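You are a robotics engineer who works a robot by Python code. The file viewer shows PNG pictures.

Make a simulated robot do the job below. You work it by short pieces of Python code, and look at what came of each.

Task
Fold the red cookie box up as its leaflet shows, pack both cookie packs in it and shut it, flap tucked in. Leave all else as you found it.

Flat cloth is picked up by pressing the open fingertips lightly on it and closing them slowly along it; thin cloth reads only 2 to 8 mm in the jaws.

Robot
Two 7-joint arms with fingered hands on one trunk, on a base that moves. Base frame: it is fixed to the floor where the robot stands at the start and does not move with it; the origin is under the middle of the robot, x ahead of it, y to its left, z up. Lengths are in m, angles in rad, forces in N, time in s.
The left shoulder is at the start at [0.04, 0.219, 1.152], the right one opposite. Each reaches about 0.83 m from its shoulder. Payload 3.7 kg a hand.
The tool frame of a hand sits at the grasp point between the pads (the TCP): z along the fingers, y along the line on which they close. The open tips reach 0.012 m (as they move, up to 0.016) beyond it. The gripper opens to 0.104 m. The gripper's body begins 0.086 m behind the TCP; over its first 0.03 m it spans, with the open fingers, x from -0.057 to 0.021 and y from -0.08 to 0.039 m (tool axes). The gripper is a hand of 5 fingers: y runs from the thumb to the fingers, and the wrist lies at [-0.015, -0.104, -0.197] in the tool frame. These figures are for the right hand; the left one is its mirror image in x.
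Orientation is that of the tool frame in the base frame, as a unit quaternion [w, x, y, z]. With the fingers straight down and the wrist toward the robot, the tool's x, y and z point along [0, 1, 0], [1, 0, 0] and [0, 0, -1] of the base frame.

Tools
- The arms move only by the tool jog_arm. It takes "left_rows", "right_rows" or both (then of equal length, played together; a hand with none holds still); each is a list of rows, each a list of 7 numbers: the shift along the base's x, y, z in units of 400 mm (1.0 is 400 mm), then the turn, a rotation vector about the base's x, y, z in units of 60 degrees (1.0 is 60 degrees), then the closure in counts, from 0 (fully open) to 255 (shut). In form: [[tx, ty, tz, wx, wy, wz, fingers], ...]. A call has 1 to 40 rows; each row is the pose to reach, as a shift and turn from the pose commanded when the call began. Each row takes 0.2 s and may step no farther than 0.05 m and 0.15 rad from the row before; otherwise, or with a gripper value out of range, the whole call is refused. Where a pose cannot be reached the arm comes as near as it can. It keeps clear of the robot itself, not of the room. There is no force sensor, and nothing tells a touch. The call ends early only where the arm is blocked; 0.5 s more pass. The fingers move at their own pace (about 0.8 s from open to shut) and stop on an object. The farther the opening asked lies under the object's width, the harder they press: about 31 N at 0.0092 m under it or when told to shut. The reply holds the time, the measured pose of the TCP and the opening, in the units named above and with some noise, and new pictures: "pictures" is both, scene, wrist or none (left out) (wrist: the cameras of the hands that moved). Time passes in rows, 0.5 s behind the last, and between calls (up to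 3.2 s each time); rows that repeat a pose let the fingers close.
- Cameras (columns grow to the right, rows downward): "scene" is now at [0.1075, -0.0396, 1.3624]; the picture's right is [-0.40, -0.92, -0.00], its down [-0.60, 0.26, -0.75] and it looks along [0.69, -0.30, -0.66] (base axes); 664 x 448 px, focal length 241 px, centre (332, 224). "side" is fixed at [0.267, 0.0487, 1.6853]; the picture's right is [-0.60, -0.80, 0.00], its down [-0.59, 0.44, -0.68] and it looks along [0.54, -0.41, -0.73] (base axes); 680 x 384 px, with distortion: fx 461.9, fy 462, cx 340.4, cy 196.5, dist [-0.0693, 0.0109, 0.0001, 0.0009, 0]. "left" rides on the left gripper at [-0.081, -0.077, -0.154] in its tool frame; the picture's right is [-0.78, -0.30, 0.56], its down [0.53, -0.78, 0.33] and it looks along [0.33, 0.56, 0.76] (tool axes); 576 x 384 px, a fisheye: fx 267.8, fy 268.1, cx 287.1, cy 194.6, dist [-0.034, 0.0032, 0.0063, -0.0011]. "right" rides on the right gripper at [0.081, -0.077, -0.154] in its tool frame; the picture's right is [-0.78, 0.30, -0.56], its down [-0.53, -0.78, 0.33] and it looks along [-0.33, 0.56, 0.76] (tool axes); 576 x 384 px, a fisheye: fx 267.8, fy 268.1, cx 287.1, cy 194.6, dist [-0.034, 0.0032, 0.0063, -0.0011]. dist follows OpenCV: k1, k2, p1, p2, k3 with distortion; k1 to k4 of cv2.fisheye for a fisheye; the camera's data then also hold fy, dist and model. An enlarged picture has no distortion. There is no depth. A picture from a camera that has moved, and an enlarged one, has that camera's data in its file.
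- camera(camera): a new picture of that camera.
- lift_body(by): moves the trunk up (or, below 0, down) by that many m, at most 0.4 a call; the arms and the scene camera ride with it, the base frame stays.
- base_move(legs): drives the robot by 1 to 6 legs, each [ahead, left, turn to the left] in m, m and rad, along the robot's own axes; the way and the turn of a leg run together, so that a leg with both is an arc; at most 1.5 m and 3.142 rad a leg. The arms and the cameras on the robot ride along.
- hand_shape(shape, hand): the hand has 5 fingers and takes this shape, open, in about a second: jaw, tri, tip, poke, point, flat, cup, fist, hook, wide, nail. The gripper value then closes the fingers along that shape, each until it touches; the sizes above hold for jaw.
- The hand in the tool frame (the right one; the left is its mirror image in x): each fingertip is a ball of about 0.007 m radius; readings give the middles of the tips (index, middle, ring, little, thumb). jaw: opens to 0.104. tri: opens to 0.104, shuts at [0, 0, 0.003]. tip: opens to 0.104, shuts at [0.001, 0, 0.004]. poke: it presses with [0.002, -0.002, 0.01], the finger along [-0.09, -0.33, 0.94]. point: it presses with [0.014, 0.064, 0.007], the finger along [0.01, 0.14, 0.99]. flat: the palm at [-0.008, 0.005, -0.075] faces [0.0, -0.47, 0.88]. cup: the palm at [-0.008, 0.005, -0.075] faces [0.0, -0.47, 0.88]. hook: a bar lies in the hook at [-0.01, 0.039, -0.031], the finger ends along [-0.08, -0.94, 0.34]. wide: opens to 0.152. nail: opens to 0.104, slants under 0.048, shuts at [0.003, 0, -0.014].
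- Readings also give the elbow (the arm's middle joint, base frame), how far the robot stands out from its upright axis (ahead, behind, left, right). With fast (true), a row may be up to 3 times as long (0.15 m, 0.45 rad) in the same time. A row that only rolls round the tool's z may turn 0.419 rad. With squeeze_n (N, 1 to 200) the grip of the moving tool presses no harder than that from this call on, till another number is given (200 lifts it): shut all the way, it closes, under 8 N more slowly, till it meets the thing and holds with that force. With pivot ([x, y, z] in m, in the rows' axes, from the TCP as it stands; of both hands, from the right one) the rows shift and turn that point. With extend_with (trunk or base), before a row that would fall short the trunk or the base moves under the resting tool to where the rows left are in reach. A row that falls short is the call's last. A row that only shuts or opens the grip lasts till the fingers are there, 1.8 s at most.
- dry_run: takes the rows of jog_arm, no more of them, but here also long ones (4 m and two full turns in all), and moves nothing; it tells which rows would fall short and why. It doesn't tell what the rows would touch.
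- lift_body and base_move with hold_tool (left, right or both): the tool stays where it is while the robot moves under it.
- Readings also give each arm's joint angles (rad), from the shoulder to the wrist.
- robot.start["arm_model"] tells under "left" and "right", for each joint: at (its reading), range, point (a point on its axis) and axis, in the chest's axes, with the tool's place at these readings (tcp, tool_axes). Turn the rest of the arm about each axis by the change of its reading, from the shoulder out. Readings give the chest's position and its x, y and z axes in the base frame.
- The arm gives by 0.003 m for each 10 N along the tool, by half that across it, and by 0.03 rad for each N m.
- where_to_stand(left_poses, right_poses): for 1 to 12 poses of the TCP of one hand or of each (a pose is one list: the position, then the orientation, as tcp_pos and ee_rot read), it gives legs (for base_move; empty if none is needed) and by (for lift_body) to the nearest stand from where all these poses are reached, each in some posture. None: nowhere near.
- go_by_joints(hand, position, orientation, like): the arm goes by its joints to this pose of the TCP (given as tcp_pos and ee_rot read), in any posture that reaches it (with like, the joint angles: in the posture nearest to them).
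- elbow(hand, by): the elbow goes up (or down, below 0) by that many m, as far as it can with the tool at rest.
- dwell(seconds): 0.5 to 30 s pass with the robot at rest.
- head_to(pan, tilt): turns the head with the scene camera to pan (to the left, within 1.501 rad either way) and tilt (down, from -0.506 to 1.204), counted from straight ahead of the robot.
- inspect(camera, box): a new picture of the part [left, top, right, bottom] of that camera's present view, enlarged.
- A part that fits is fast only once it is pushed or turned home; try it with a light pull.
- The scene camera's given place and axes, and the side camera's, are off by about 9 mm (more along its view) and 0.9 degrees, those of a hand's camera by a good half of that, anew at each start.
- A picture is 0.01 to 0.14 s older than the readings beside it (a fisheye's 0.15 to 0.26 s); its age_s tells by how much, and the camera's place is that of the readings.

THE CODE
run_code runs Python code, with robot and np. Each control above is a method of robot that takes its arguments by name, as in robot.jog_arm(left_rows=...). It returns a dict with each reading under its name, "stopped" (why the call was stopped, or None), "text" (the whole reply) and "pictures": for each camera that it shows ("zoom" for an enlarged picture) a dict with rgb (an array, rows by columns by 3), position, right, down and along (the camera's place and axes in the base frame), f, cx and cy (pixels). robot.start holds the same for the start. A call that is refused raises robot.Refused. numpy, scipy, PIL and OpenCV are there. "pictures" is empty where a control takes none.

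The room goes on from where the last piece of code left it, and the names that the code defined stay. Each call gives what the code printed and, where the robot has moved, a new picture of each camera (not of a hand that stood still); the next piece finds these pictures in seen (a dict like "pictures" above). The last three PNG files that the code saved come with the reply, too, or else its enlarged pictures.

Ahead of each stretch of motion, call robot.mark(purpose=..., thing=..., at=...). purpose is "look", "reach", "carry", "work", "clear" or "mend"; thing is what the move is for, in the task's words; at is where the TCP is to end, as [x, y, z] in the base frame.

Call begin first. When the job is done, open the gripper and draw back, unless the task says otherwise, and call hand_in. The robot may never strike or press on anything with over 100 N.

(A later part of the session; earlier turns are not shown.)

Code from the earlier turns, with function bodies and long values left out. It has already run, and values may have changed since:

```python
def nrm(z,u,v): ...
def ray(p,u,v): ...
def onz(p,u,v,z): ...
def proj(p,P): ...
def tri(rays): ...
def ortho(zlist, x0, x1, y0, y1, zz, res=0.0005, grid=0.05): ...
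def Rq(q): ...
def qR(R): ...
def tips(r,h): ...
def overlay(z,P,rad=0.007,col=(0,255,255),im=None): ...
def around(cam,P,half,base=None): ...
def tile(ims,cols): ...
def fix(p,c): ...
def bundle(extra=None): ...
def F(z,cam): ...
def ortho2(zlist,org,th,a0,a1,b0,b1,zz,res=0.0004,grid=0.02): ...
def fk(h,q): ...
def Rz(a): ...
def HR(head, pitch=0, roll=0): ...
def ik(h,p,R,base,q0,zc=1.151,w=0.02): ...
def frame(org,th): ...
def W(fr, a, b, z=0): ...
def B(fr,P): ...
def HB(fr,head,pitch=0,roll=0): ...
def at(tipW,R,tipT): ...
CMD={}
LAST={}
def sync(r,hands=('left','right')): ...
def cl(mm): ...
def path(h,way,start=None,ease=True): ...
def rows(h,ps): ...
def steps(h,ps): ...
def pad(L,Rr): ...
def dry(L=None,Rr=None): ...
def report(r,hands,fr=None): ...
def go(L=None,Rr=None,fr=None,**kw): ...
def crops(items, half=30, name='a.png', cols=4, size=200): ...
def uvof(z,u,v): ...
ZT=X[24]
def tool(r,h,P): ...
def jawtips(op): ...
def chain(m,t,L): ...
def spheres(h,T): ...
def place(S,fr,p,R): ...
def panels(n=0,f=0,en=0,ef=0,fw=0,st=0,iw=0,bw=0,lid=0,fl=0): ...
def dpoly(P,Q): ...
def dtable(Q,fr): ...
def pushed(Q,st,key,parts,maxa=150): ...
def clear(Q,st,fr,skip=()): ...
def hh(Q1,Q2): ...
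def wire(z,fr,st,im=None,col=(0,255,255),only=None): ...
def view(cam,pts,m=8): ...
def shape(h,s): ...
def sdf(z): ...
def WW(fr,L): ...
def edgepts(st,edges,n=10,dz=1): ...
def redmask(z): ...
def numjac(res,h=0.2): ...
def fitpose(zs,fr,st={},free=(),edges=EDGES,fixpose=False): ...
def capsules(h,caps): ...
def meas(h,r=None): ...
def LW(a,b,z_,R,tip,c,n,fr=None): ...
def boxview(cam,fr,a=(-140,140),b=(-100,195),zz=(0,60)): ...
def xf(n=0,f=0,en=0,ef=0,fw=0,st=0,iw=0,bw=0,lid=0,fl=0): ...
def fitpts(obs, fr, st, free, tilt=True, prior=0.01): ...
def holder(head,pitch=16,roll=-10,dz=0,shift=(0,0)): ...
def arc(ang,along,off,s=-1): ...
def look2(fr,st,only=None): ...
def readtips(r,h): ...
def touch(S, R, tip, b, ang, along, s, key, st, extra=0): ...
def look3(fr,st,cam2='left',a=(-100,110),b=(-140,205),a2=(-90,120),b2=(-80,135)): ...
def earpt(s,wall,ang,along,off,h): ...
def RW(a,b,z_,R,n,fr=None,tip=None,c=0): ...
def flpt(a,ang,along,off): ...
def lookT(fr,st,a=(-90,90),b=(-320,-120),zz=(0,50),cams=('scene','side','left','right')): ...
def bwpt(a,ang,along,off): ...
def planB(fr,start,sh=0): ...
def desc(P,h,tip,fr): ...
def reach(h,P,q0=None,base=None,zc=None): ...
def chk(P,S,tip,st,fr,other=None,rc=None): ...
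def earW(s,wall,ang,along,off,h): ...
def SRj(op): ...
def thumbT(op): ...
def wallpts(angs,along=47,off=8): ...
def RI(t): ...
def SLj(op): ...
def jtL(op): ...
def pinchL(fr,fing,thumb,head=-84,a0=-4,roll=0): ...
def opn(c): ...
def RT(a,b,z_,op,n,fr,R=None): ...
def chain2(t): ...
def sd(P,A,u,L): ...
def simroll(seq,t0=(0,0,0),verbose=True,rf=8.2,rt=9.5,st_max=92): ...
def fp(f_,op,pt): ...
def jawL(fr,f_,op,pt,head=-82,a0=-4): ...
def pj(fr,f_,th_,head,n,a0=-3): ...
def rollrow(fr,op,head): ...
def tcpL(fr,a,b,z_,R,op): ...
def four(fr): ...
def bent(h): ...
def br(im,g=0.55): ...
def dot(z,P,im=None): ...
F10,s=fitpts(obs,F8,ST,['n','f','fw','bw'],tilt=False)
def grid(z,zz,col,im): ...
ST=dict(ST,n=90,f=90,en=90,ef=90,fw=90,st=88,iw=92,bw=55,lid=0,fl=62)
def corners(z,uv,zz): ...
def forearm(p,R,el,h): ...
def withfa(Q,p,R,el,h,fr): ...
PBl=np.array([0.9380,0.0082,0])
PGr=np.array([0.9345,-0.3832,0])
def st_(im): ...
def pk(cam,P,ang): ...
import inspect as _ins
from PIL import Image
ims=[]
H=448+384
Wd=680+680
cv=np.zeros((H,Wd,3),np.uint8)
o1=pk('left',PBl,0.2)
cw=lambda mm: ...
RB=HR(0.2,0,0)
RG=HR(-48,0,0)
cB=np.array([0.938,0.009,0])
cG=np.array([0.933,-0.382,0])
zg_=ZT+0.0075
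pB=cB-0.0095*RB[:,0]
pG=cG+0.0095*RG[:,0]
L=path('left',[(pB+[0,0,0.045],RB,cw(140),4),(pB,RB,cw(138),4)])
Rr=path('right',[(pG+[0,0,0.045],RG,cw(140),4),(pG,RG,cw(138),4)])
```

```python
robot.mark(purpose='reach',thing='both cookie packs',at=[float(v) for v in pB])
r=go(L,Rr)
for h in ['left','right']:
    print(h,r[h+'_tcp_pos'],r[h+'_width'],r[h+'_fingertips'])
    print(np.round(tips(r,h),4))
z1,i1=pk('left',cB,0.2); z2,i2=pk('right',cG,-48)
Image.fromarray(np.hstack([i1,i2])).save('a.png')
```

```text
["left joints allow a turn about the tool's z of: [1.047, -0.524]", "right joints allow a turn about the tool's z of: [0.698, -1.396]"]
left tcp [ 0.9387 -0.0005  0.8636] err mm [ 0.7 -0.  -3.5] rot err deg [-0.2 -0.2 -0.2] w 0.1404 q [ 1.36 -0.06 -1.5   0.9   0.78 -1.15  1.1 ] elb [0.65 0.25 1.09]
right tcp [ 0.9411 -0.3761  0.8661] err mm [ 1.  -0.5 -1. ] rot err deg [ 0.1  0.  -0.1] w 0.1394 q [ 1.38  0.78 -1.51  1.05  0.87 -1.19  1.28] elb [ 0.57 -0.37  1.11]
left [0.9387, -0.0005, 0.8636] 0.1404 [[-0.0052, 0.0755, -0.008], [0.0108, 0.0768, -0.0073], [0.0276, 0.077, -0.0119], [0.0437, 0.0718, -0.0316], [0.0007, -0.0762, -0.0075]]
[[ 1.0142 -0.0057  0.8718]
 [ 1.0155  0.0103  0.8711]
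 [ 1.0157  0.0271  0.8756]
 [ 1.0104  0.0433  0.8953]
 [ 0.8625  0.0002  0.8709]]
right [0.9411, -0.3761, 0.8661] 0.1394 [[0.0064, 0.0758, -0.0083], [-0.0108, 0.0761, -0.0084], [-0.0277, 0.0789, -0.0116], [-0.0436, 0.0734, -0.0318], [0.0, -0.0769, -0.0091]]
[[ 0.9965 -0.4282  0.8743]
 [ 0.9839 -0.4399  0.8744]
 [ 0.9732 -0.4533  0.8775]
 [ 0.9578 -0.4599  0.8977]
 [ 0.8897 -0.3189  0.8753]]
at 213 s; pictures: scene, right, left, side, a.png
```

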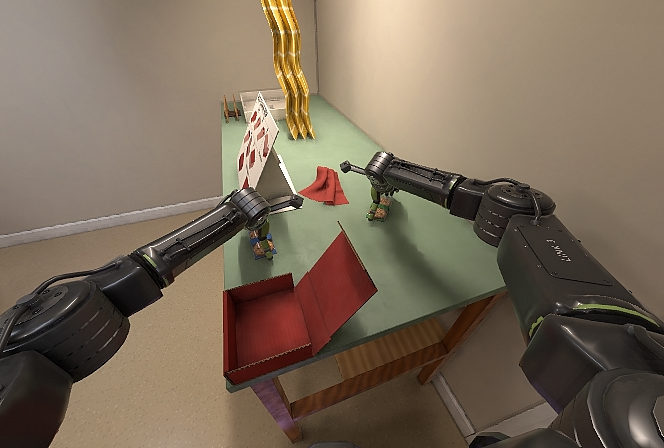

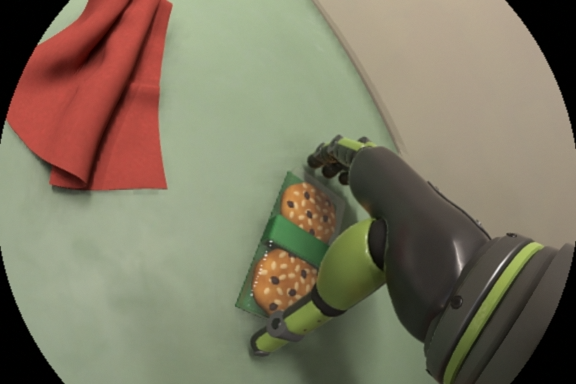

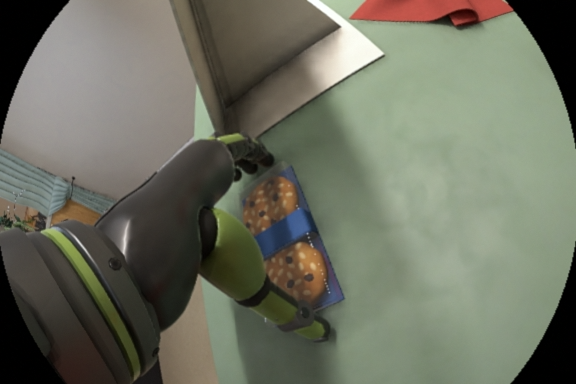

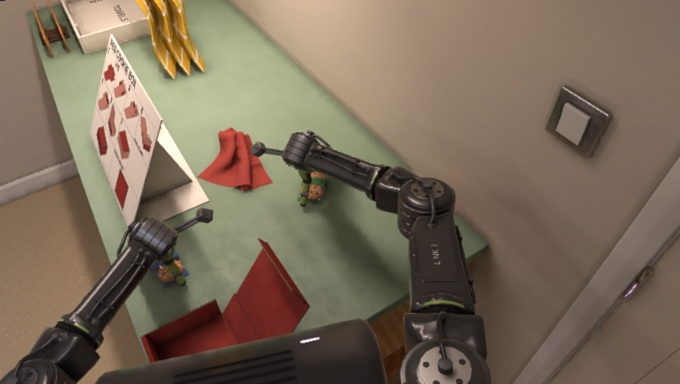

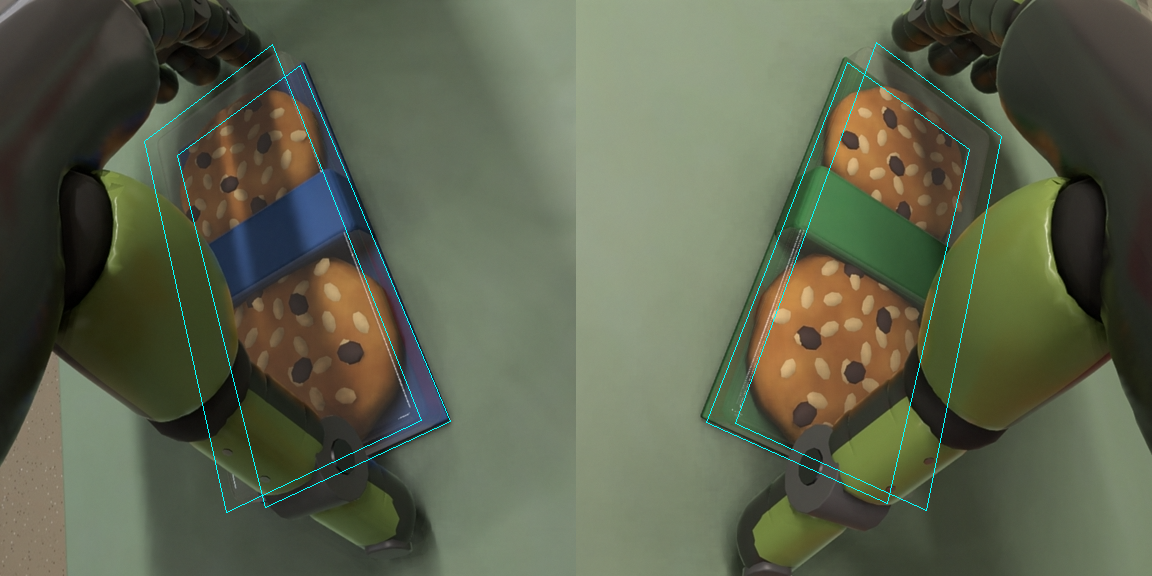

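```python
for h in ['left','right']:
    rr=robot.camera(camera=h)
    p=rr['pictures'][h]
    off=np.array([-0.081 if h=='left' else 0.081,-0.077,-0.154])
    print(h,np.round(np.array(p['position'])-CMD[h][1]@off,4), [k for k in rr.keys()][:8])
    print(bent(h))
print(r['text'])
```

```text
left [ 0.9366 -0.0001  0.8641] ['stopped', 'text', 'taken', 'pictures']
[[ -5.8  73.9  -6.9]
 [ 11.2  76.   -5.9]
 [ 27.2  76.1 -10.9]
 [ 44.3  71.1 -30.9]
 [  0.8 -77.   -6.9]]
right [ 0.9427 -0.3756  0.8674] ['stopped', 'text', 'taken', 'pictures']
[[  5.9  77.1  -8.9]
 [-11.2  76.6  -7.9]
 [-26.6  78.8 -11.9]
 [-43.9  74.  -31.9]
 [ -0.  -76.3  -8.9]]
clock: 212.8
left_tcp_pos: [0.9387, -0.0005, 0.8636]
left_ee_rot: [0.002, 0.707, 0.707, 0.0]
left_width: 0.1404
left_shape: wide
left_fingertips: [[-0.0052, 0.0755, -0.008], [0.0108, 0.0768, -0.0073], [0.0276, 0.077, -0.0119], [0.0437, 0.0718, -0.0316], [0.0007, -0.0762, -0.0075]]
left_joint angles: [1.356, -0.056, -1.501, 0.901, 0.784, -1.15, 1.1]
left_elbow: [0.6461, 0.2452, 1.087]
right_tcp_pos: [0.9411, -0.3761, 0.8661]
right_ee_rot: [-0.001, 0.934, 0.358, 0.0]
right_width: 0.1394
right_shape: wide
right_fingertips: [[0.0064, 0.0758, -0.0083], [-0.0108, 0.0761, -0.0084], [-0.0277, 0.0789, -0.0116], [-0.0436, 0.0734, -0.0318], [0.0, -0.0769, -0.0091]]
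right_joint angles: [1.375, 0.78, -1.511, 1.049, 0.866, -1.187, 1.278]
right_elbow: [0.5714, -0.3668, 1.1085]
left joints allow a turn about the tool's z of: [1.047, -0.524]
right joints allow a turn about the tool's z of: [0.698, -1.396]
trunk travel left (down, up): [-0.39, 0.081]
robot x, y, heading: [0.2947, 0.0611, 0.007]
stands out: [0.732, 0.348, 0.274, 0.534]
chest position: [0.3008, 0.0609, 1.1533]
chest axes: [[1.0, 0.0018, -0.0033], [-0.0018, 1.0, 0.002], [0.0033, -0.002, 1.0]]
head pan, tilt: [-0.414, 0.716]
at 213 s; pictures: scene, side
```

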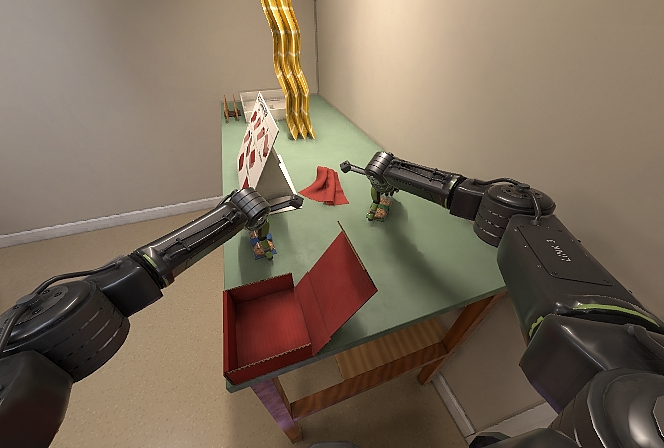

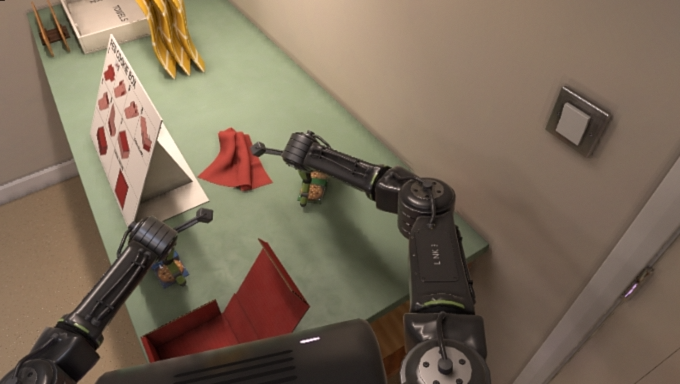

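```python
robot.mark(purpose='reach',thing='both cookie packs',at=[float(v) for v in pB])
pB2=pB+[0,0,0.0035]; pG2=pG+[0,0,-0.0003]
L=[(pB2,RB,cw(126)),(pB2,RB,cw(112)),(pB2,RB,cw(102)),(pB2,RB,cw(102))]
Rr=[(pG2,RG,cw(126)),(pG2,RG,cw(112)),(pG2,RG,cw(102)),(pG2,RG,cw(102))]
r=go(L,Rr,squeeze_n=12)
for h in ['left','right']:
    print(h,r[h+'_tcp_pos'],r[h+'_width'],r[h+'_fingertips'])
    print(np.round(tips(r,h),4))
z1,i1=pk('left',cB,0.2); z2,i2=pk('right',cG,-48)
Image.fromarray(np.hstack([i1,i2])).save('a.png')
```

```text
["left joints allow a turn about the tool's z of: [1.047, -0.524]", "right joints allow a turn about the tool's z of: [0.698, -1.396]"]
left tcp [0.9367 0.0004 0.8702] err mm [-1.3  0.9 -0.4] rot err deg [-0.1 -0.4 -0.1] w 0.1142 q [ 1.36 -0.06 -1.5   0.9   0.78 -1.16  1.1 ] elb [0.65 0.24 1.09]
right tcp [ 0.9408 -0.3766  0.8677] err mm [ 0.7 -1.   0.9] rot err deg [-0.3 -0.2 -0.1] w 0.1155 q [ 1.38  0.78 -1.51  1.05  0.86 -1.18  1.28] elb [ 0.57 -0.37  1.11]
left [0.9367, 0.0004, 0.8702] 0.1142 [[-0.0059, 0.0653, -0.0011], [0.011, 0.0641, 0.0016], [0.0282, 0.0639, -0.002], [0.0437, 0.0562, -0.0194], [-0.0018, -0.0652, -0.001]]
[[ 1.002  -0.0054  0.8718]
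 [ 1.0008  0.0115  0.869 ]
 [ 1.0005  0.0287  0.8726]
 [ 0.9927  0.0442  0.8899]
 [ 0.8715 -0.0015  0.8707]]
right [0.9408, -0.3766, 0.8677] 0.1155 [[0.0057, 0.0648, -0.0012], [-0.0114, 0.065, 0.0001], [-0.0273, 0.063, -0.0007], [-0.0433, 0.0567, -0.0187], [0.0012, -0.0654, -0.0002]]
[[ 0.9883 -0.421   0.8693]
 [ 0.9758 -0.4326  0.868 ]
 [ 0.9626 -0.4417  0.8688]
 [ 0.9464 -0.4476  0.8868]
 [ 0.898  -0.3272  0.8675]]
at 215 s; pictures: scene, right, left, side, a.png
```

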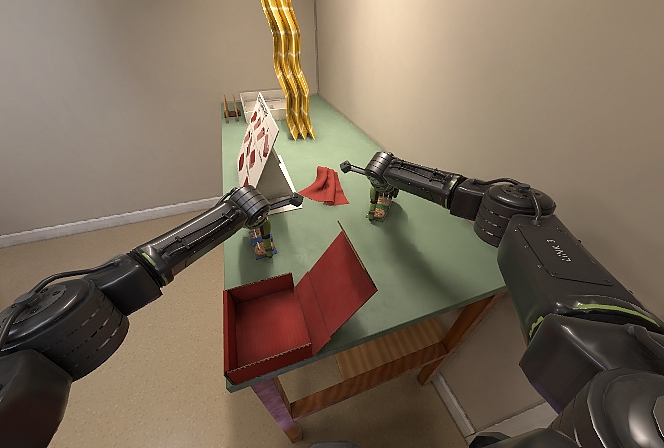

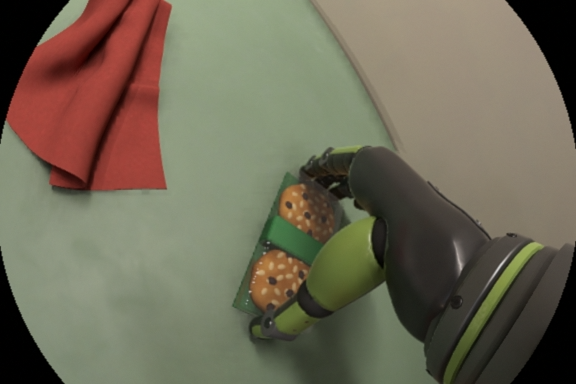

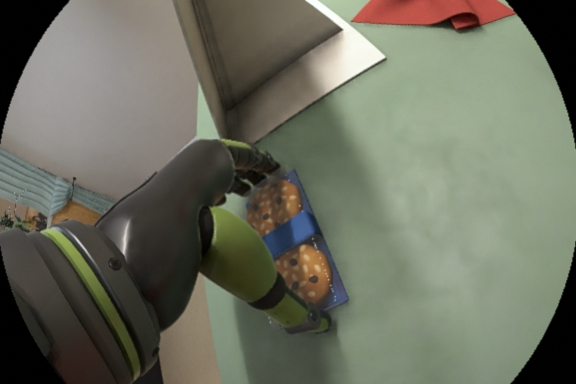

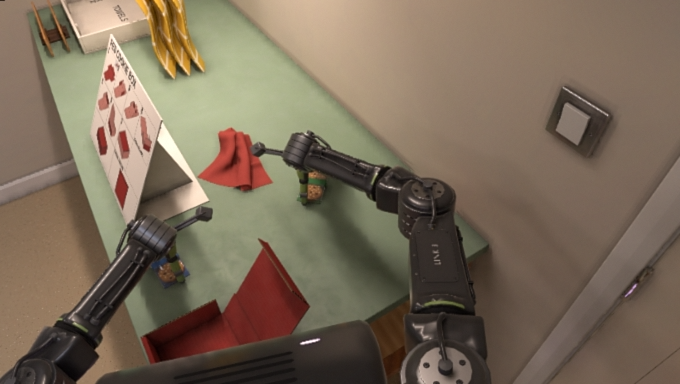

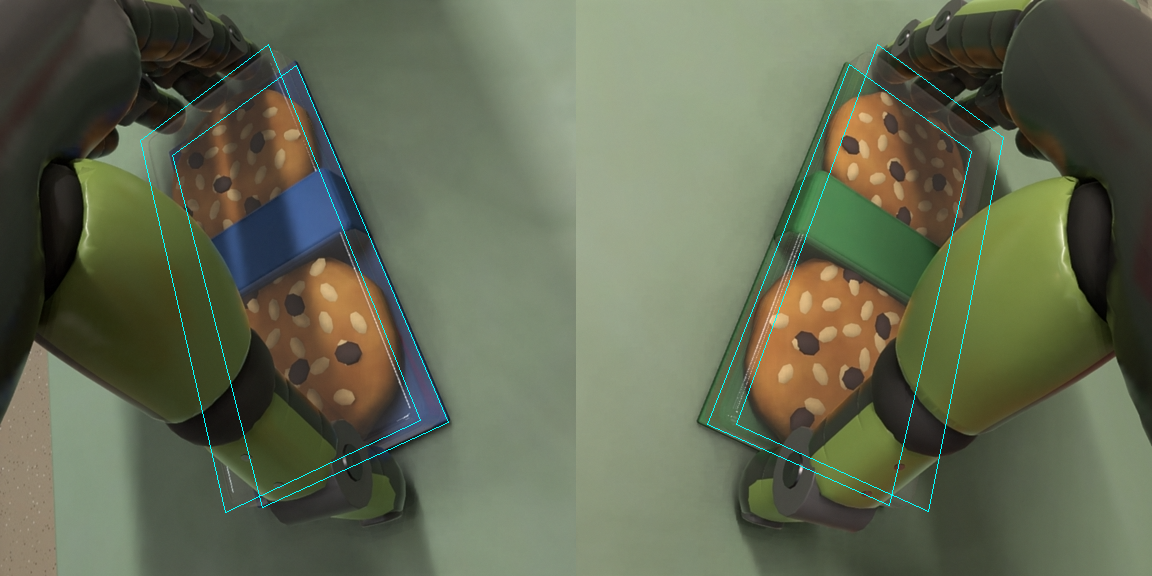

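```python
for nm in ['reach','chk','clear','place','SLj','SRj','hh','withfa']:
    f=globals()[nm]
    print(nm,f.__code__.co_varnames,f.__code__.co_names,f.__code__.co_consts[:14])
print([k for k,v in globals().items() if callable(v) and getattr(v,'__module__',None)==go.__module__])
print(robot.start['arm_model']['right'])
```

```text
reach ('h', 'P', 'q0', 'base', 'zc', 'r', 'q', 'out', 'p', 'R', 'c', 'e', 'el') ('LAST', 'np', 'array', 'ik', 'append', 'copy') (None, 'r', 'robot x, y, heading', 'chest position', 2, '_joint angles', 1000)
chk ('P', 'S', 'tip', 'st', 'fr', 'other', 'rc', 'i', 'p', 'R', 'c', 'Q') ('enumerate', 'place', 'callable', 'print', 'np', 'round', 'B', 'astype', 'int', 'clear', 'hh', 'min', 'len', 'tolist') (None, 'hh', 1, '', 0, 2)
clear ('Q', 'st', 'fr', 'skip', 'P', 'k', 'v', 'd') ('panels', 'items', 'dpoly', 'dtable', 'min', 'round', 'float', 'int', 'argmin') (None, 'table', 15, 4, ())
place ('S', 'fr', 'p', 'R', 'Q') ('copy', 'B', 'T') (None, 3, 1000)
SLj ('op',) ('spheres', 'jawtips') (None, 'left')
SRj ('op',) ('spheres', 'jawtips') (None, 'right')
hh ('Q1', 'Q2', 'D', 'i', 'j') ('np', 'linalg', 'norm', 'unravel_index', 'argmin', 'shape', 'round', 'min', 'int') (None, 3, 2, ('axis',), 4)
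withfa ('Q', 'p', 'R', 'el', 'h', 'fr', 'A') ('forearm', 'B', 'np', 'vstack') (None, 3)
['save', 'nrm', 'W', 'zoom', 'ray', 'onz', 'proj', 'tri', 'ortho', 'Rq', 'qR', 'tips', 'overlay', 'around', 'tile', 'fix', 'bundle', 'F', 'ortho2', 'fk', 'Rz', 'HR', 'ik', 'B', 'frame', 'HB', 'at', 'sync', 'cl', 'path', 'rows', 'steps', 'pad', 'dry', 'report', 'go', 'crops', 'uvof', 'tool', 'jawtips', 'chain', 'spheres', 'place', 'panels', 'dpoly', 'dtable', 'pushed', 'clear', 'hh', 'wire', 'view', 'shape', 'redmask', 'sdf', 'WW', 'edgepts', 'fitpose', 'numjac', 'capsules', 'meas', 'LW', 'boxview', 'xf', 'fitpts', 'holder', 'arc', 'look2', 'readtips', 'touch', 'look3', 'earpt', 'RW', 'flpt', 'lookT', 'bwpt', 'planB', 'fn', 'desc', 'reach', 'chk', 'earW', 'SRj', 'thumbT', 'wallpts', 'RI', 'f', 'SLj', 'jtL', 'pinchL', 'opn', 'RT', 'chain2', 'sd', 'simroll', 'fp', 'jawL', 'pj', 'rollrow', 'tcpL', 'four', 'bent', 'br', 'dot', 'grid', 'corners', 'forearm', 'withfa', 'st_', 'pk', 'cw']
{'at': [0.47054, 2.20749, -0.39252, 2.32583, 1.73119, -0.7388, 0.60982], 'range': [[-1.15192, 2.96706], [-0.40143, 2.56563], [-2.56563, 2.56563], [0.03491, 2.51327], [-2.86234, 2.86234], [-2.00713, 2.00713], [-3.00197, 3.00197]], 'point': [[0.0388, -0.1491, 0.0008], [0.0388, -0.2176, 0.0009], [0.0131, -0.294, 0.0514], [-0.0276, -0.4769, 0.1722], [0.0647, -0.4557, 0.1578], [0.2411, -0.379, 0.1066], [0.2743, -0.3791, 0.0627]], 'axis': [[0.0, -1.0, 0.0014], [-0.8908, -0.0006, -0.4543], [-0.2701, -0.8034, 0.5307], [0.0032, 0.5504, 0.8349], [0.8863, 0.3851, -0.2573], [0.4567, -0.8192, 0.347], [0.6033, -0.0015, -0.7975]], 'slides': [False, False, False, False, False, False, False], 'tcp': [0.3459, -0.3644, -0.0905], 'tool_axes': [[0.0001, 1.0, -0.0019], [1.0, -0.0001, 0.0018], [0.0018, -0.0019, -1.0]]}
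at 215 s; pictures: none, as the robot has not moved
```

```python
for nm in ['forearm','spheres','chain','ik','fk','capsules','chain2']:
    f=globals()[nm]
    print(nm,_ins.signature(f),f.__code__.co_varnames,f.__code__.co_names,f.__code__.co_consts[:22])
Rbox=HB(F10,0,0,0)
pL_in=W(F10,-2,10,0); pR_in=W(F10,-2,-33,0)
print(pL_in,pR_in)
```

```text
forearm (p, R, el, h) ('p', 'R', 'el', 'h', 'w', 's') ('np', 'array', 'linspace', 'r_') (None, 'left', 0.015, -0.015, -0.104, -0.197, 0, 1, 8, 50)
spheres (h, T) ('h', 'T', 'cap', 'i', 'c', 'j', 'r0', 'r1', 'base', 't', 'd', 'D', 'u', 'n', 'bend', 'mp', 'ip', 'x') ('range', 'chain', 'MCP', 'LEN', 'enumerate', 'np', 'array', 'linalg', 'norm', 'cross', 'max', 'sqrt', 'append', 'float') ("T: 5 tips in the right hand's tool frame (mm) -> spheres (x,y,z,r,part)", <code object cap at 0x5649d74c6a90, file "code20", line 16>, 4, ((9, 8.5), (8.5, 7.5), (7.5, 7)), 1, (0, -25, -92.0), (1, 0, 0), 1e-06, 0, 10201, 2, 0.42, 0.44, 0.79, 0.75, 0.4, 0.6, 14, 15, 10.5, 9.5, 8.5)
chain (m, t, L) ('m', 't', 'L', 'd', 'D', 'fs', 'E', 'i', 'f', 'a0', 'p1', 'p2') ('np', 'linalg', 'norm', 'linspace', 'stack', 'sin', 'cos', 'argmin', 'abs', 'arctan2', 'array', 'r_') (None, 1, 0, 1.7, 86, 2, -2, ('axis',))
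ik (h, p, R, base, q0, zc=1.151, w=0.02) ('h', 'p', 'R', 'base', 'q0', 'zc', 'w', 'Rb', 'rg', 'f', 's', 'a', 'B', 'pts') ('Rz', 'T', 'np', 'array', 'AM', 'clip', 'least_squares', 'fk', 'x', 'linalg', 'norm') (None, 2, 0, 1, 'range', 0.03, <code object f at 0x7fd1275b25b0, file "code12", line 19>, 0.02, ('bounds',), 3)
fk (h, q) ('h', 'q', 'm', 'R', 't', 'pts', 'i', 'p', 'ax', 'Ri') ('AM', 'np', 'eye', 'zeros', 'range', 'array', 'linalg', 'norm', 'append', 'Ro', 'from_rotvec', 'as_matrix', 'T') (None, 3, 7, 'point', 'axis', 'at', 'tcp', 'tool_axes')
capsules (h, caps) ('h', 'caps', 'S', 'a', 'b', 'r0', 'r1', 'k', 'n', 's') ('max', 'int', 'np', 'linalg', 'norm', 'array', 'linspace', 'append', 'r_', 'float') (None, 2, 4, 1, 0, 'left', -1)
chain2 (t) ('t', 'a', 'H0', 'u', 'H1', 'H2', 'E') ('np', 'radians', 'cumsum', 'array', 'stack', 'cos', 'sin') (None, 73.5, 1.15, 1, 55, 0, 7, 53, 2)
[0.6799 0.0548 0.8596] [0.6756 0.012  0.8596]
at 215 s; pictures: none, as the robot has not moved
```

```python
TR=np.array(r['right_fingertips'])*1000; TL=np.array(r['left_fingertips'])*1000*[-1,1,1]
SRw=spheres('right',TR); SLw=spheres('left',TL)
np.set_printoptions(suppress=True,linewidth=200)
print(SRw.shape)
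m=SRw[:,2]>-60
print(np.round(SRw[m],1))
```

```text
(212, 5)
[[  5.9  43.5 -58.7   8.8   0. ]
 [  5.9  45.8 -55.4   8.7   0. ]
 [  5.9  48.1 -52.1   8.6   0. ]
 [  5.9  50.5 -48.9   8.6   0. ]
 [  5.9  52.8 -45.6   8.6   0. ]
 [  5.8  55.1 -42.3   8.5   0. ]
 [  5.8  55.1 -42.3   8.5   0. ]
 [  5.8  56.5 -38.1   8.3   0. ]
 [  5.8  58.  -33.8   8.2   0. ]
 [  5.8  59.5 -29.6   8.    0. ]
 [  5.8  61.  -25.3   7.8   0. ]
 [  5.7  62.5 -21.1   7.7   0. ]
 [  5.7  63.9 -16.8   7.5   0. ]
 [  5.7  63.9 -16.8   7.5   0. ]
 [  5.7  64.2 -11.6   7.3   0. ]
 [  5.7  64.5  -6.4   7.2   0. ]
 [  5.7  64.8  -1.2   7.    0. ]
 [-11.1  52.7 -59.5   8.7   1. ]
 [-11.1  55.7 -56.4   8.7   1. ]
 [-11.1  58.6 -53.3   8.6   1. ]
 [-11.2  61.6 -50.2   8.6   1. ]
 [-11.2  64.5 -47.1   8.5   1. ]
 [-11.2  67.5 -44.    8.5   1. ]
 [-11.2  67.5 -44.    8.5   1. ]
 [-11.2  68.3 -39.6   8.3   1. ]
 [-11.3  69.1 -35.2   8.2   1. ]
 [-11.3  69.9 -30.7   8.    1. ]
 [-11.3  70.7 -26.3   7.8   1. ]
 [-11.4  71.5 -21.9   7.7   1. ]
 [-11.4  72.3 -17.5   7.5   1. ]
 [-11.4  72.3 -17.5   7.5   1. ]
 [-11.4  70.5 -13.1   7.4   1. ]
 [-11.4  68.7  -8.7   7.2   1. ]
 [-11.4  66.8  -4.3   7.1   1. ]
 [-11.4  65.    0.1   7.    1. ]
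 [-27.8  48.7 -57.7   8.7   2. ]
 [-27.8  51.5 -54.9   8.7   2. ]
 [-27.7  54.2 -52.    8.6   2. ]
 [-27.7  57.  -49.1   8.6   2. ]
 [-27.7  59.8 -46.2   8.5   2. ]
 [-27.6  62.6 -43.4   8.5   2. ]
 [-27.6  62.6 -43.4   8.5   2. ]
 [-27.6  63.5 -39.1   8.3   2. ]
 [-27.5  64.5 -34.9   8.2   2. ]
 [-27.5  65.5 -30.7   8.    2. ]
 [-27.4  66.5 -26.5   7.8   2. ]
 [-27.4  67.5 -22.2   7.7   2. ]
 [-27.3  68.4 -18.    7.5   2. ]
 [-27.3  68.4 -18.    7.5   2. ]
 [-27.3  67.1 -13.7   7.4   2. ]
 [-27.3  65.7  -9.4   7.2   2. ]
 [-27.3  64.4  -5.    7.1   2. ]
 [-27.3  63.   -0.7   7.    2. ]
 [-43.8  46.2 -59.1   8.7   3. ]
 [-43.7  49.9 -56.9   8.6   3. ]
 [-43.7  53.5 -54.7   8.6   3. ]
 [-43.6  57.1 -52.5   8.5   3. ]
 [-43.6  57.1 -52.5   8.5   3. ]
 [-43.6  58.3 -48.5   8.3   3. ]
 [-43.5  59.5 -44.4   8.1   3. ]
 [-43.4  60.7 -40.4   7.9   3. ]
 [-43.4  61.9 -36.4   7.7   3. ]
 [-43.3  63.1 -32.4   7.5   3. ]
 [-43.3  63.1 -32.4   7.5   3. ]
 [-43.3  61.  -27.8   7.3   3. ]
 [-43.3  58.8 -23.3   7.2   3. ]
 [-43.3  56.7 -18.7   7.    3. ]
 [  0.5 -45.1 -57.4  11.6   4. ]
 [  0.5 -47.3 -53.6  10.5   4. ]
 [  0.5 -47.3 -53.6   9.5   4. ]
 [  0.6 -49.  -49.5   9.5   4. ]
 [  0.6 -50.6 -45.5   9.5   4. ]
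 [  0.7 -52.2 -41.4   9.5   4. ]
 [  0.7 -53.8 -37.3   9.5   4. ]
 [  0.8 -55.5 -33.2   9.5   4. ]
 [  0.8 -57.1 -29.1   9.5   4. ]
 [  0.9 -58.7 -25.1   9.5   4. ]
 [  0.9 -60.3 -21.    9.5   4. ]
 [  0.9 -60.3 -21.    8.5   4. ]
 [  1.  -61.3 -16.8   8.4   4. ]
 [  1.  -62.4 -12.7   8.3   4. ]
 [  1.1 -63.4  -8.5   8.2   4. ]
 [  1.1 -64.4  -4.4   8.1   4. ]
 [  1.2 -65.4  -0.2   8.    4. ]]
at 215 s; pictures: none, as the robot has not moved
```

```python
pGc=CMD['right'][0].copy()
cgr=cw(102)
wayR=[(pGc+[-0.01,0.005,0.07],RG,cgr,3),(np.array([0.86,-0.28,1.08]),HR(-38),cgr,5),(np.array([0.75,-0.13,1.115]),HR(-20),cgr,5),(pR_in+[0,-0.015,0.22],HR(-7),cgr,5),(pR_in+[0,0,0.09],Rbox,cgr,4),(pR_in+[0,0,0.01],Rbox,cgr,5)]
PR=path('right',wayR)
out=reach('right',PR)
for (p,R,c),o in zip(PR,out):
    print(np.round(p,3),[np.round(x,2) for x in o])
d=dry(None,PR)
```

```text
[ 0.939 -0.375  0.879] [np.float64(0.0), array([ 1.39,  0.78, -1.51,  1.04,  0.88, -1.19,  1.26]), array([ 0.57, -0.36,  1.11])]
[ 0.935 -0.373  0.907] [np.float64(0.0), array([ 1.43,  0.81, -1.5 ,  1.09,  0.89, -1.25,  1.25]), array([ 0.57, -0.37,  1.13])]
[ 0.93  -0.371  0.937] [np.float64(0.0), array([ 1.48,  0.83, -1.48,  1.14,  0.9 , -1.32,  1.24]), array([ 0.56, -0.38,  1.14])]
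[ 0.922 -0.363  0.966] [np.float64(0.0), array([ 1.53,  0.85, -1.47,  1.21,  0.92, -1.39,  1.23]), array([ 0.56, -0.38,  1.15])]
[ 0.91  -0.348  1.   ] [np.float64(0.0), array([ 1.58,  0.88, -1.46,  1.3 ,  0.94, -1.47,  1.22]), array([ 0.55, -0.39,  1.16])]
[ 0.895 -0.327  1.034] [np.float64(0.0), array([ 1.64,  0.9 , -1.44,  1.4 ,  0.97, -1.55,  1.22]), array([ 0.55, -0.39,  1.17])]
[ 0.877 -0.303  1.062] [np.float64(0.0), array([ 1.69,  0.91, -1.41,  1.5 ,  1.01, -1.63,  1.22]), array([ 0.55, -0.39,  1.18])]
[ 0.86 -0.28  1.08] [np.float64(0.0), array([ 1.72,  0.92, -1.4 ,  1.59,  1.04, -1.69,  1.24]), array([ 0.54, -0.39,  1.19])]
[ 0.84  -0.254  1.091] [np.float64(0.0), array([ 1.74,  0.92, -1.38,  1.69,  1.07, -1.73,  1.27]), array([ 0.54, -0.39,  1.2 ])]
[ 0.817 -0.224  1.1  ] [np.float64(0.0), array([ 1.76,  0.91, -1.36,  1.8 ,  1.12, -1.78,  1.3 ]), array([ 0.54, -0.39,  1.2 ])]
[ 0.793 -0.192  1.108] [np.float64(0.0), array([ 1.78,  0.89, -1.34,  1.9 ,  1.17, -1.82,  1.35]), array([ 0.54, -0.39,  1.21])]
[ 0.77  -0.16   1.113] [np.float64(0.0), array([ 1.8 ,  0.86, -1.31,  1.98,  1.22, -1.85,  1.4 ]), array([ 0.55, -0.38,  1.21])]
[ 0.75  -0.13   1.115] [np.float64(0.0), array([ 1.81,  0.81, -1.3 ,  2.05,  1.26, -1.88,  1.46]), array([ 0.56, -0.37,  1.22])]
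[ 0.731 -0.1    1.113] [np.float64(0.0), array([ 1.82,  0.76, -1.29,  2.1 ,  1.29, -1.89,  1.52]), array([ 0.57, -0.36,  1.22])]
[ 0.711 -0.069  1.108] [np.float64(0.0), array([ 1.82,  0.68, -1.28,  2.16,  1.32, -1.9 ,  1.6 ]), array([ 0.58, -0.34,  1.23])]
[ 0.693 -0.039  1.101] [np.float64(0.0), array([ 1.82,  0.61, -1.29,  2.19,  1.33, -1.91,  1.67]), array([ 0.6 , -0.32,  1.23])]
[ 0.681 -0.016  1.091] [np.float64(0.0), array([ 1.81,  0.54, -1.3 ,  2.22,  1.33, -1.91,  1.72]), array([ 0.61, -0.3 ,  1.23])]
[ 0.676 -0.003  1.08 ] [np.float64(0.0), array([ 1.79,  0.5 , -1.32,  2.23,  1.31, -1.9 ,  1.75]), array([ 0.61, -0.29,  1.22])]
[0.676 0.003 1.057] [np.float64(0.0), array([ 1.75,  0.49, -1.36,  2.25,  1.25, -1.88,  1.78]), array([ 0.62, -0.29,  1.21])]
[0.676 0.008 1.02 ] [np.float64(0.0), array([ 1.68,  0.48, -1.44,  2.28,  1.14, -1.84,  1.82]), array([ 0.62, -0.28,  1.19])]
[0.676 0.011 0.98 ] [np.float64(0.0), array([ 1.61,  0.47, -1.52,  2.3 ,  1.02, -1.81,  1.85]), array([ 0.63, -0.28,  1.17])]
[0.676 0.012 0.95 ] [np.float64(0.0), array([ 1.55,  0.47, -1.59,  2.3 ,  0.93, -1.78,  1.87]), array([ 0.63, -0.28,  1.15])]
[0.676 0.012 0.927] [np.float64(0.0), array([ 1.51,  0.47, -1.64,  2.29,  0.86, -1.75,  1.89]), array([ 0.63, -0.28,  1.14])]
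[0.676 0.012 0.906] [np.float64(0.0), array([ 1.47,  0.47, -1.69,  2.28,  0.79, -1.73,  1.9 ]), array([ 0.63, -0.28,  1.13])]
[0.676 0.012 0.887] [np.float64(0.0), array([ 1.44,  0.47, -1.73,  2.27,  0.74, -1.71,  1.91]), array([ 0.63, -0.28,  1.12])]
[0.676 0.012 0.874] [np.float64(0.0), array([ 1.42,  0.46, -1.75,  2.25,  0.7 , -1.69,  1.92]), array([ 0.62, -0.28,  1.11])]
[0.676 0.012 0.87 ] [np.float64(0.0), array([ 1.41,  0.46, -1.76,  2.25,  0.69, -1.69,  1.92]), array([ 0.62, -0.28,  1.11])]
right rows 27 max step [0.042 0.07 ]
every row is in reach
right fingertips at the last pose, as now bent (base frame): [[0.741, 0.011, 0.871], [0.74, -0.006, 0.87], [0.737, -0.022, 0.871], [0.729, -0.037, 0.889], [0.611, 0.019, 0.87]]
at 215 s; pictures: scene, side
```

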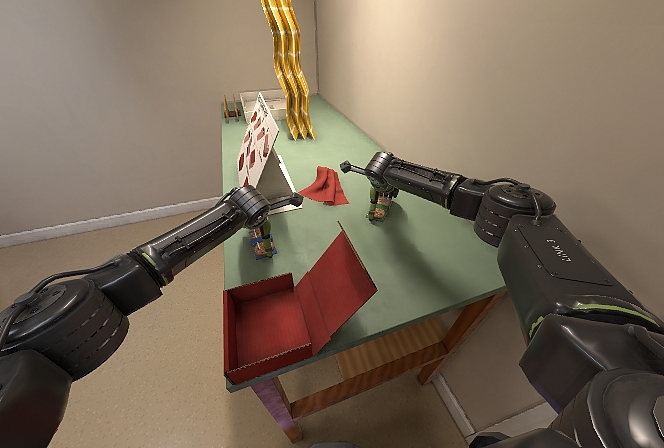

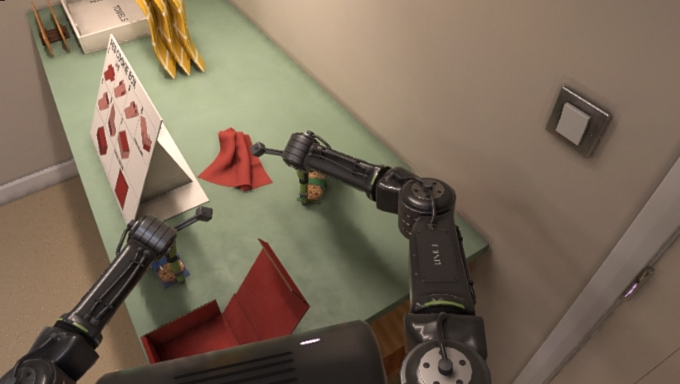

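```python
def lidpt(bw,lid,s,off=8.0):
    t1=np.radians(bw); H=np.array([-75-56*np.cos(t1),56*np.sin(t1)])
    t=np.radians(bw+lid); d=np.array([-np.cos(t),np.sin(t)]); n=np.array([-np.sin(t),-np.cos(t)])
    return H+s*d+off*n
for bw,lid in [(55,0),(70,9),(85,18),(90,30),(90,45),(90,69),(90,90)]: print(bw,lid,np.round(lidpt(bw,lid,85),1))
def RF(bz,op,pitch,a0=-8,fr=None,head=90):
    fr=fr or F10
    R=HB(fr,head,pitch,0); T=jawtips(op)
    tip=np.array(T[1])/1000.; tip[0]=0
    p=W(fr,a0,bz[0],bz[1])-R@tip
    return p,R
print(jawtips(50),jawtips(86))
def LF(bz,op,pitch,a0=-8,fr=None,head=-90):
    fr=fr or F10
    R=HB(fr,head,pitch,0); T=jawtips(op)
    tip=np.array(T[1])/1000.; tip[0]=0
    p=W(fr,a0,bz[0],bz[1])-R@tip
    return p,R
print(np.round(HB(F10,90,50,0),2))
for base in [(0.195,0.061,0.007),(0.155,0.10,0.007),(0.155,0.061,0.007),(0.175,0.12,0.007),(0.13,0.10,0.007)]:
    dx=np.array([base[0]-0.2948,base[1]-0.061,0])
    P0=[(p,R,c) for p,R,c in PR[:6]]
    q=reach('right',P0)[-1][1]
    st=(P0[-1][0]+dx,P0[-1][1],cgr)
    P1=path('right',[(np.array([0.72,-0.17,1.115]),HR(-20),cgr,4),(pR_in+[0,-0.015,0.22],HR(-7),cgr,5),(pR_in+[0,0,0.09],Rbox,cgr,4),(pR_in+[0,0,0.01],Rbox,cgr,5)],start=st)
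    o=reach('right',P1,q0=q,base=base)
    p,R,c=P1[-1]; el=o[-1][2]
    Q=withfa(place(SRw,F10,p,R),p,R,el,'right',F10)
    print(base,'err',max(x[0] for x in o).round(1),'el',el.round(2),'q',o[-1][1].round(2),clear(Q[-8:],ST,F10))
    PP=[RF((-160,108),50,65),RF((-55,135),70,50),RF((1.5,94),86,31),RF((10,65),84,14)]
    o=reach('right',[(p,R,0) for p,R in PP],q0=q,base=base)
    for x in o: print('    R',np.round(x[0],1),x[1].round(2),x[2].round(2))
    PP=[LF((84,35),20,60),LF((61,78),20,60),LF((84,35),20,60,head=-70)]
    o=reach('left',[(p,R,0) for p,R in PP],base=base)
    for x in o: print('    L',np.round(x[0],1),x[1].round(2),x[2].round(2))
print(robot.start['arm_model']['left']['range'])
```

```text
55 0 [-162.4  110.9]
70 9 [-118.2  134.5]
85 18 [-68.6 140.4]
90 30 [-39.4 133.6]
90 45 [-20.6 121.8]
90 69 [ 1.5 93.9]
90 90 [10. 64.]
[[  6.      31.7596   3.6   ]
 [-11.      32.       4.2   ]
 [-27.6     32.5192   0.3   ]
 [-42.5     32.5962 -12.    ]
 [  0.     -32.7596   2.5   ]] [[  6.      49.5865   3.6   ]
 [-11.      50.       4.2   ]
 [-27.6     50.1731   0.3   ]
 [-42.5     48.8654 -14.9615]
 [  0.     -50.5865   2.5   ]]
[[-1.    0.06  0.08]
 [ 0.1   0.64  0.76]
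 [ 0.    0.77 -0.64]]
(0.195, 0.061, 0.007) err 0.0 el [ 0.52 -0.28  1.1 ] q [ 1.39  0.47 -1.66  1.92  0.71 -1.49  1.63] {'fl': (7, 8)}
    R 0.0 [ 1.14  1.02 -1.69  1.29  0.31  1.33  0.95] [ 0.4  -0.41  1.08]
    R 0.0 [ 1.39  0.97 -1.78  1.58  0.14  0.86  1.14] [ 0.43 -0.41  1.12]
    R 0.0 [ 1.65  0.81 -2.05  1.65 -0.04  0.6   1.38] [ 0.47 -0.37  1.17]
    R 0.0 [ 1.92  0.61 -2.33  1.67 -0.14  0.5   1.63] [ 0.49 -0.32  1.23]
    L 0.0 [ 1.17  0.59 -1.79  0.96  0.24  1.37  0.97] [0.48 0.44 1.04]
    L 0.0 [ 1.25  0.63 -1.78  1.13  0.25  1.24  1.02] [0.48 0.46 1.07]
    L 0.0 [ 1.06  0.83 -1.68  1.41  0.4   0.89  0.73] [0.43 0.5  1.04]
(0.155, 0.1, 0.007) err 0.0 el [ 0.47 -0.27  1.1 ] q [ 1.37  0.56 -1.61  1.83  0.72 -1.38  1.48] {}
    R 0.1 [ 1.17  0.9  -1.7   0.96  0.32  1.53  1.04] [ 0.39 -0.35  1.07]
    R 0.0 [ 1.4   0.92 -1.78  1.33  0.13  1.05  1.18] [ 0.4  -0.36  1.12]
    R 0.0 [ 1.6   0.8  -1.99  1.43 -0.08  0.79  1.39] [ 0.43 -0.33  1.16]
    R 0.0 [ 1.83  0.65 -2.24  1.47 -0.23  0.69  1.64] [ 0.45 -0.29  1.21]
    L 0.1 [ 0.8   0.13 -0.21  0.65  1.92 -1.67 -1.7 ] [0.43 0.36 0.95]
    L 0.0 [ 0.76  0.12 -0.21  0.87  1.92 -1.59 -1.53] [0.42 0.36 0.94]
    L 0.0 [ 0.44  0.14 -0.09  1.24  1.84 -1.28 -1.5 ] [0.34 0.37 0.88]
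(0.155, 0.061, 0.007) err 0.0 el [ 0.49 -0.27  1.1 ] q [ 1.38  0.44 -1.62  1.77  0.73 -1.42  1.53] {}
    R 0.1 [ 1.17  0.89 -1.69  1.08  0.32  1.4   1.01] [ 0.39 -0.39  1.07]
    R 0.0 [ 1.4   0.86 -1.79  1.39  0.16  0.95  1.16] [ 0.41 -0.38  1.12]
    R 0.0 [ 1.62  0.72 -2.02  1.45 -0.02  0.7   1.38] [ 0.45 -0.35  1.16]
    R 0.0 [ 1.85  0.55 -2.28  1.47 -0.14  0.61  1.63] [ 0.47 -0.31  1.22]
    L 0.1 [ 1.17  0.41 -1.81  0.59  0.27  1.55  1.04] [0.47 0.39 1.03]
    L 0.0 [ 1.26  0.49 -1.81  0.85  0.28  1.38  1.07] [0.47 0.42 1.06]
    L 0.0 [ 1.11  0.72 -1.72  1.21  0.41  0.98  0.8 ] [0.42 0.48 1.04]
(0.175, 0.12, 0.007) err 0.0 el [ 0.48 -0.27  1.1 ] q [ 1.36  0.64 -1.61  1.93  0.71 -1.4   1.5 ] {}
    R 0.1 [ 1.15  0.97 -1.7   1.02  0.31  1.55  1.03] [ 0.39 -0.35  1.08]
    R 0.0 [ 1.38  1.   -1.77  1.4   0.11  1.07  1.18] [ 0.4  -0.35  1.12]
    R 0.0 [ 1.6   0.89 -1.97  1.51 -0.13  0.79  1.41] [ 0.43 -0.33  1.15]
    R 0.0 [ 1.83  0.75 -2.22  1.56 -0.31  0.68  1.67] [ 0.46 -0.3   1.21]
    L 0.0 [ 0.69  0.12 -0.19  0.85  1.9  -1.61 -1.62] [0.43 0.38 0.92]
    L 0.0 [ 0.67  0.1  -0.2   1.03  1.89 -1.54 -1.47] [0.43 0.37 0.92]
    L 0.0 [ 0.37  0.11 -0.09  1.35  1.79 -1.25 -1.46] [0.34 0.37 0.87]
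(0.13, 0.1, 0.007) err 0.0 el [ 0.45 -0.26  1.1 ] q [ 1.37  0.53 -1.59  1.72  0.74 -1.34  1.42] {}
    R 0.1 [ 1.18  0.8  -1.71  0.78  0.33  1.6   1.08] [ 0.39 -0.33  1.06]
    R 0.0 [ 1.41  0.84 -1.8   1.19  0.16  1.12  1.19] [ 0.4  -0.34  1.12]
    R 0.0 [ 1.6   0.73 -2.    1.29 -0.04  0.86  1.38] [ 0.42 -0.31  1.15]
    R 0.0 [ 1.79  0.59 -2.22  1.33 -0.19  0.76  1.61] [ 0.44 -0.28  1.2 ]
    L 1.1 [ 1.15  0.14 -1.86  0.18  0.35  1.68  1.11] [0.45 0.35 1.02]
    L 0.0 [ 1.27  0.31 -1.86  0.62  0.35  1.43  1.09] [0.46 0.4  1.06]
    L 0.0 [ 1.15  0.59 -1.76  1.1   0.47  0.96  0.79] [0.42 0.48 1.04]
[[-1.15192, 2.96706], [-0.40143, 2.56563], [-2.56563, 2.56563], [0.03491, 2.51327], [-2.86234, 2.86234], [-2.00713, 2.00713], [-3.00197, 3.00197]]
at 215 s; pictures: none, as the robot has not moved
```

```python
robot.mark(purpose='carry',thing='both cookie packs',at=[0.915,0.008,0.97])
pLc=CMD['left'][0].copy(); pGc=CMD['right'][0].copy()
L=path('left',[(pLc+[0,0,0.02],RB,cgr,2),(np.array([0.93,0.003,0.945]),HR(-2),cgr,3),(np.array([0.905,0.010,0.972]),HR(-5.6),cgr,4)])
Rr=path('right',[(pGc+[0,0,0.02],RG,cgr,2),(np.array([0.925,-0.36,0.98]),HR(-44),cgr,3),(np.array([0.885,-0.315,1.075]),HR(-34),cgr,4)])
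print(steps('left',L).max(0),steps('right',Rr).max(0))
r=go(L,Rr)
for h in ['left','right']:
    print(h,r[h+'_tcp_pos'],r[h+'_width'],r[h+'_fingertips'])
```

```text
Traceback (most recent call last):
  File "code158", line 6, in <module>
    print(steps('left',L).max(0),steps('right',Rr).max(0))
          ^^^^^^^^^^^^^^^^^^^
AttributeError: 'tuple' object has no attribute 'max'
at 215 s; pictures: none, as the robot has not moved
```

```python
print(steps('left',L),steps('right',Rr))
r=go(L,Rr)
for h in ['left','right']:
    print(h,r[h+'_tcp_pos'],r[h+'_width'],r[h+'_fingertips'])
```

```text
(np.float64(0.021406323967892115), 0.02072114303431566) (np.float64(0.036912926335319354), 0.0581256974101682)
["left joints allow a turn about the tool's z of: [1.396, -1.047]", "right joints allow a turn about the tool's z of: [1.571, -1.92]"]
left tcp [0.9035 0.0112 0.9702] err mm [-1.5  1.2 -1.8] rot err deg [ 0.2 -0.2  0. ] w 0.1136 q [ 1.51  0.09 -1.42  1.23  0.91 -1.35  1.05] elb [0.65 0.29 1.14]
right tcp [ 0.886  -0.3156  1.0759] err mm [ 1.  -0.6  0.9] rot err deg [ 0.1 -0.1  0.3] w 0.1152 q [ 1.72  0.93 -1.4   1.47  1.05 -1.57  1.06] elb [ 0.54 -0.4   1.19]
left [0.9035, 0.0112, 0.9702] 0.1136 [[-0.0059, 0.0653, -0.0011], [0.011, 0.0641, 0.0016], [0.0282, 0.0639, -0.002], [0.0437, 0.0562, -0.0194], [-0.0002, -0.0652, -0.0012]]
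right [0.886, -0.3156, 1.0759] 0.1152 [[0.0061, 0.066, -0.0012], [-0.0111, 0.0651, 0.0008], [-0.0273, 0.063, -0.0007], [-0.0433, 0.0567, -0.0187], [-0.0006, -0.0641, -0.0005]]
at 217 s; pictures: scene, right, left, side
```

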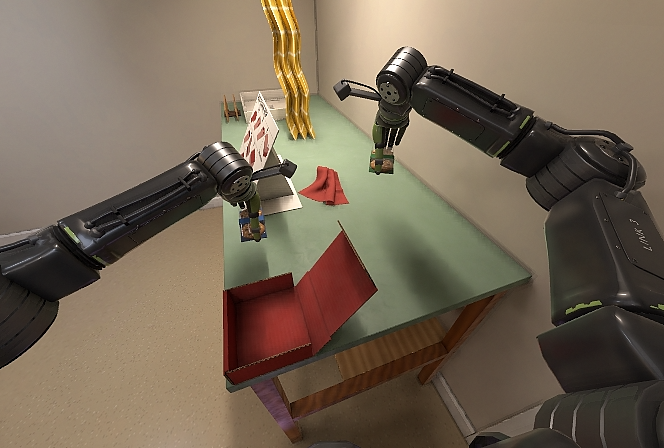

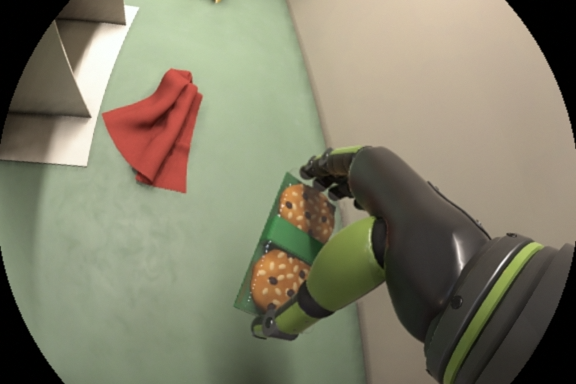

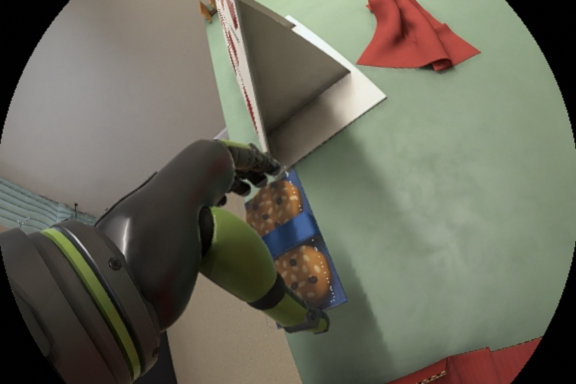

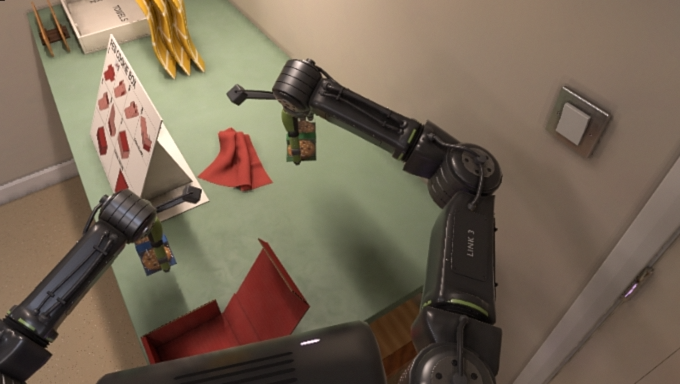

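```python
robot.mark(purpose='carry',thing='both cookie packs',at=[0.77,0.05,0.97])
r=robot.base_move(legs=[[-0.135,0.04,0.0]])
LAST['r']=r; sync(r)
print(r['text'])
print(CMD)
```

```text
clock: 218.7
left_tcp_pos: [0.7674, 0.0489, 0.9718]
left_ee_rot: [0.0, 0.741, 0.672, 0.002]
left_width: 0.1147
left_shape: wide
left_fingertips: [[-0.0062, 0.0664, -0.0014], [0.01, 0.0645, 0.0013], [0.0269, 0.0647, -0.0022], [0.0437, 0.0562, -0.0194], [-0.0003, -0.0641, -0.0021]]
left_joint angles: [1.513, 0.087, -1.421, 1.222, 0.908, -1.349, 1.052]
left_elbow: [0.5193, 0.3301, 1.1362]
right_tcp_pos: [0.7513, -0.2759, 1.0758]
right_ee_rot: [0.0, 0.882, 0.471, 0.001]
right_width: 0.115
right_shape: wide
right_fingertips: [[0.0058, 0.0647, -0.0016], [-0.0114, 0.0641, 0.0008], [-0.0269, 0.0643, -0.0022], [-0.0433, 0.0567, -0.0187], [-0.0003, -0.0653, -0.001]]
right_joint angles: [1.721, 0.932, -1.396, 1.468, 1.049, -1.566, 1.056]
right_elbow: [0.4051, -0.3605, 1.1858]
trunk travel left (down, up): [-0.39, 0.081]
robot x, y, heading: [0.1611, 0.1021, -0.004]
stands out: [0.688, 0.349, 0.293, 0.533]
chest position: [0.1635, 0.1001, 1.1533]
chest axes: [[1.0, 0.0017, -0.0026], [-0.0017, 1.0, 0.0017], [0.0026, -0.0017, 1.0]]
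head pan, tilt: [-0.414, 0.716]
{'left': (array([0.7674, 0.0489, 0.9718]), array([[ 0.0974,  0.9952,  0.003 ],
       [ 0.9952, -0.0974,  0.0027],
       [ 0.003 ,  0.0027, -1.    ]]), 84.0), 'right': (array([ 0.7513, -0.2759,  1.0758]), array([[ 0.5562,  0.831 ,  0.0018],
       [ 0.831 , -0.5562,  0.0009],
       [ 0.0018,  0.0009, -1.    ]]), 84.0)}
at 219 s; pictures: scene, right, left, side
```

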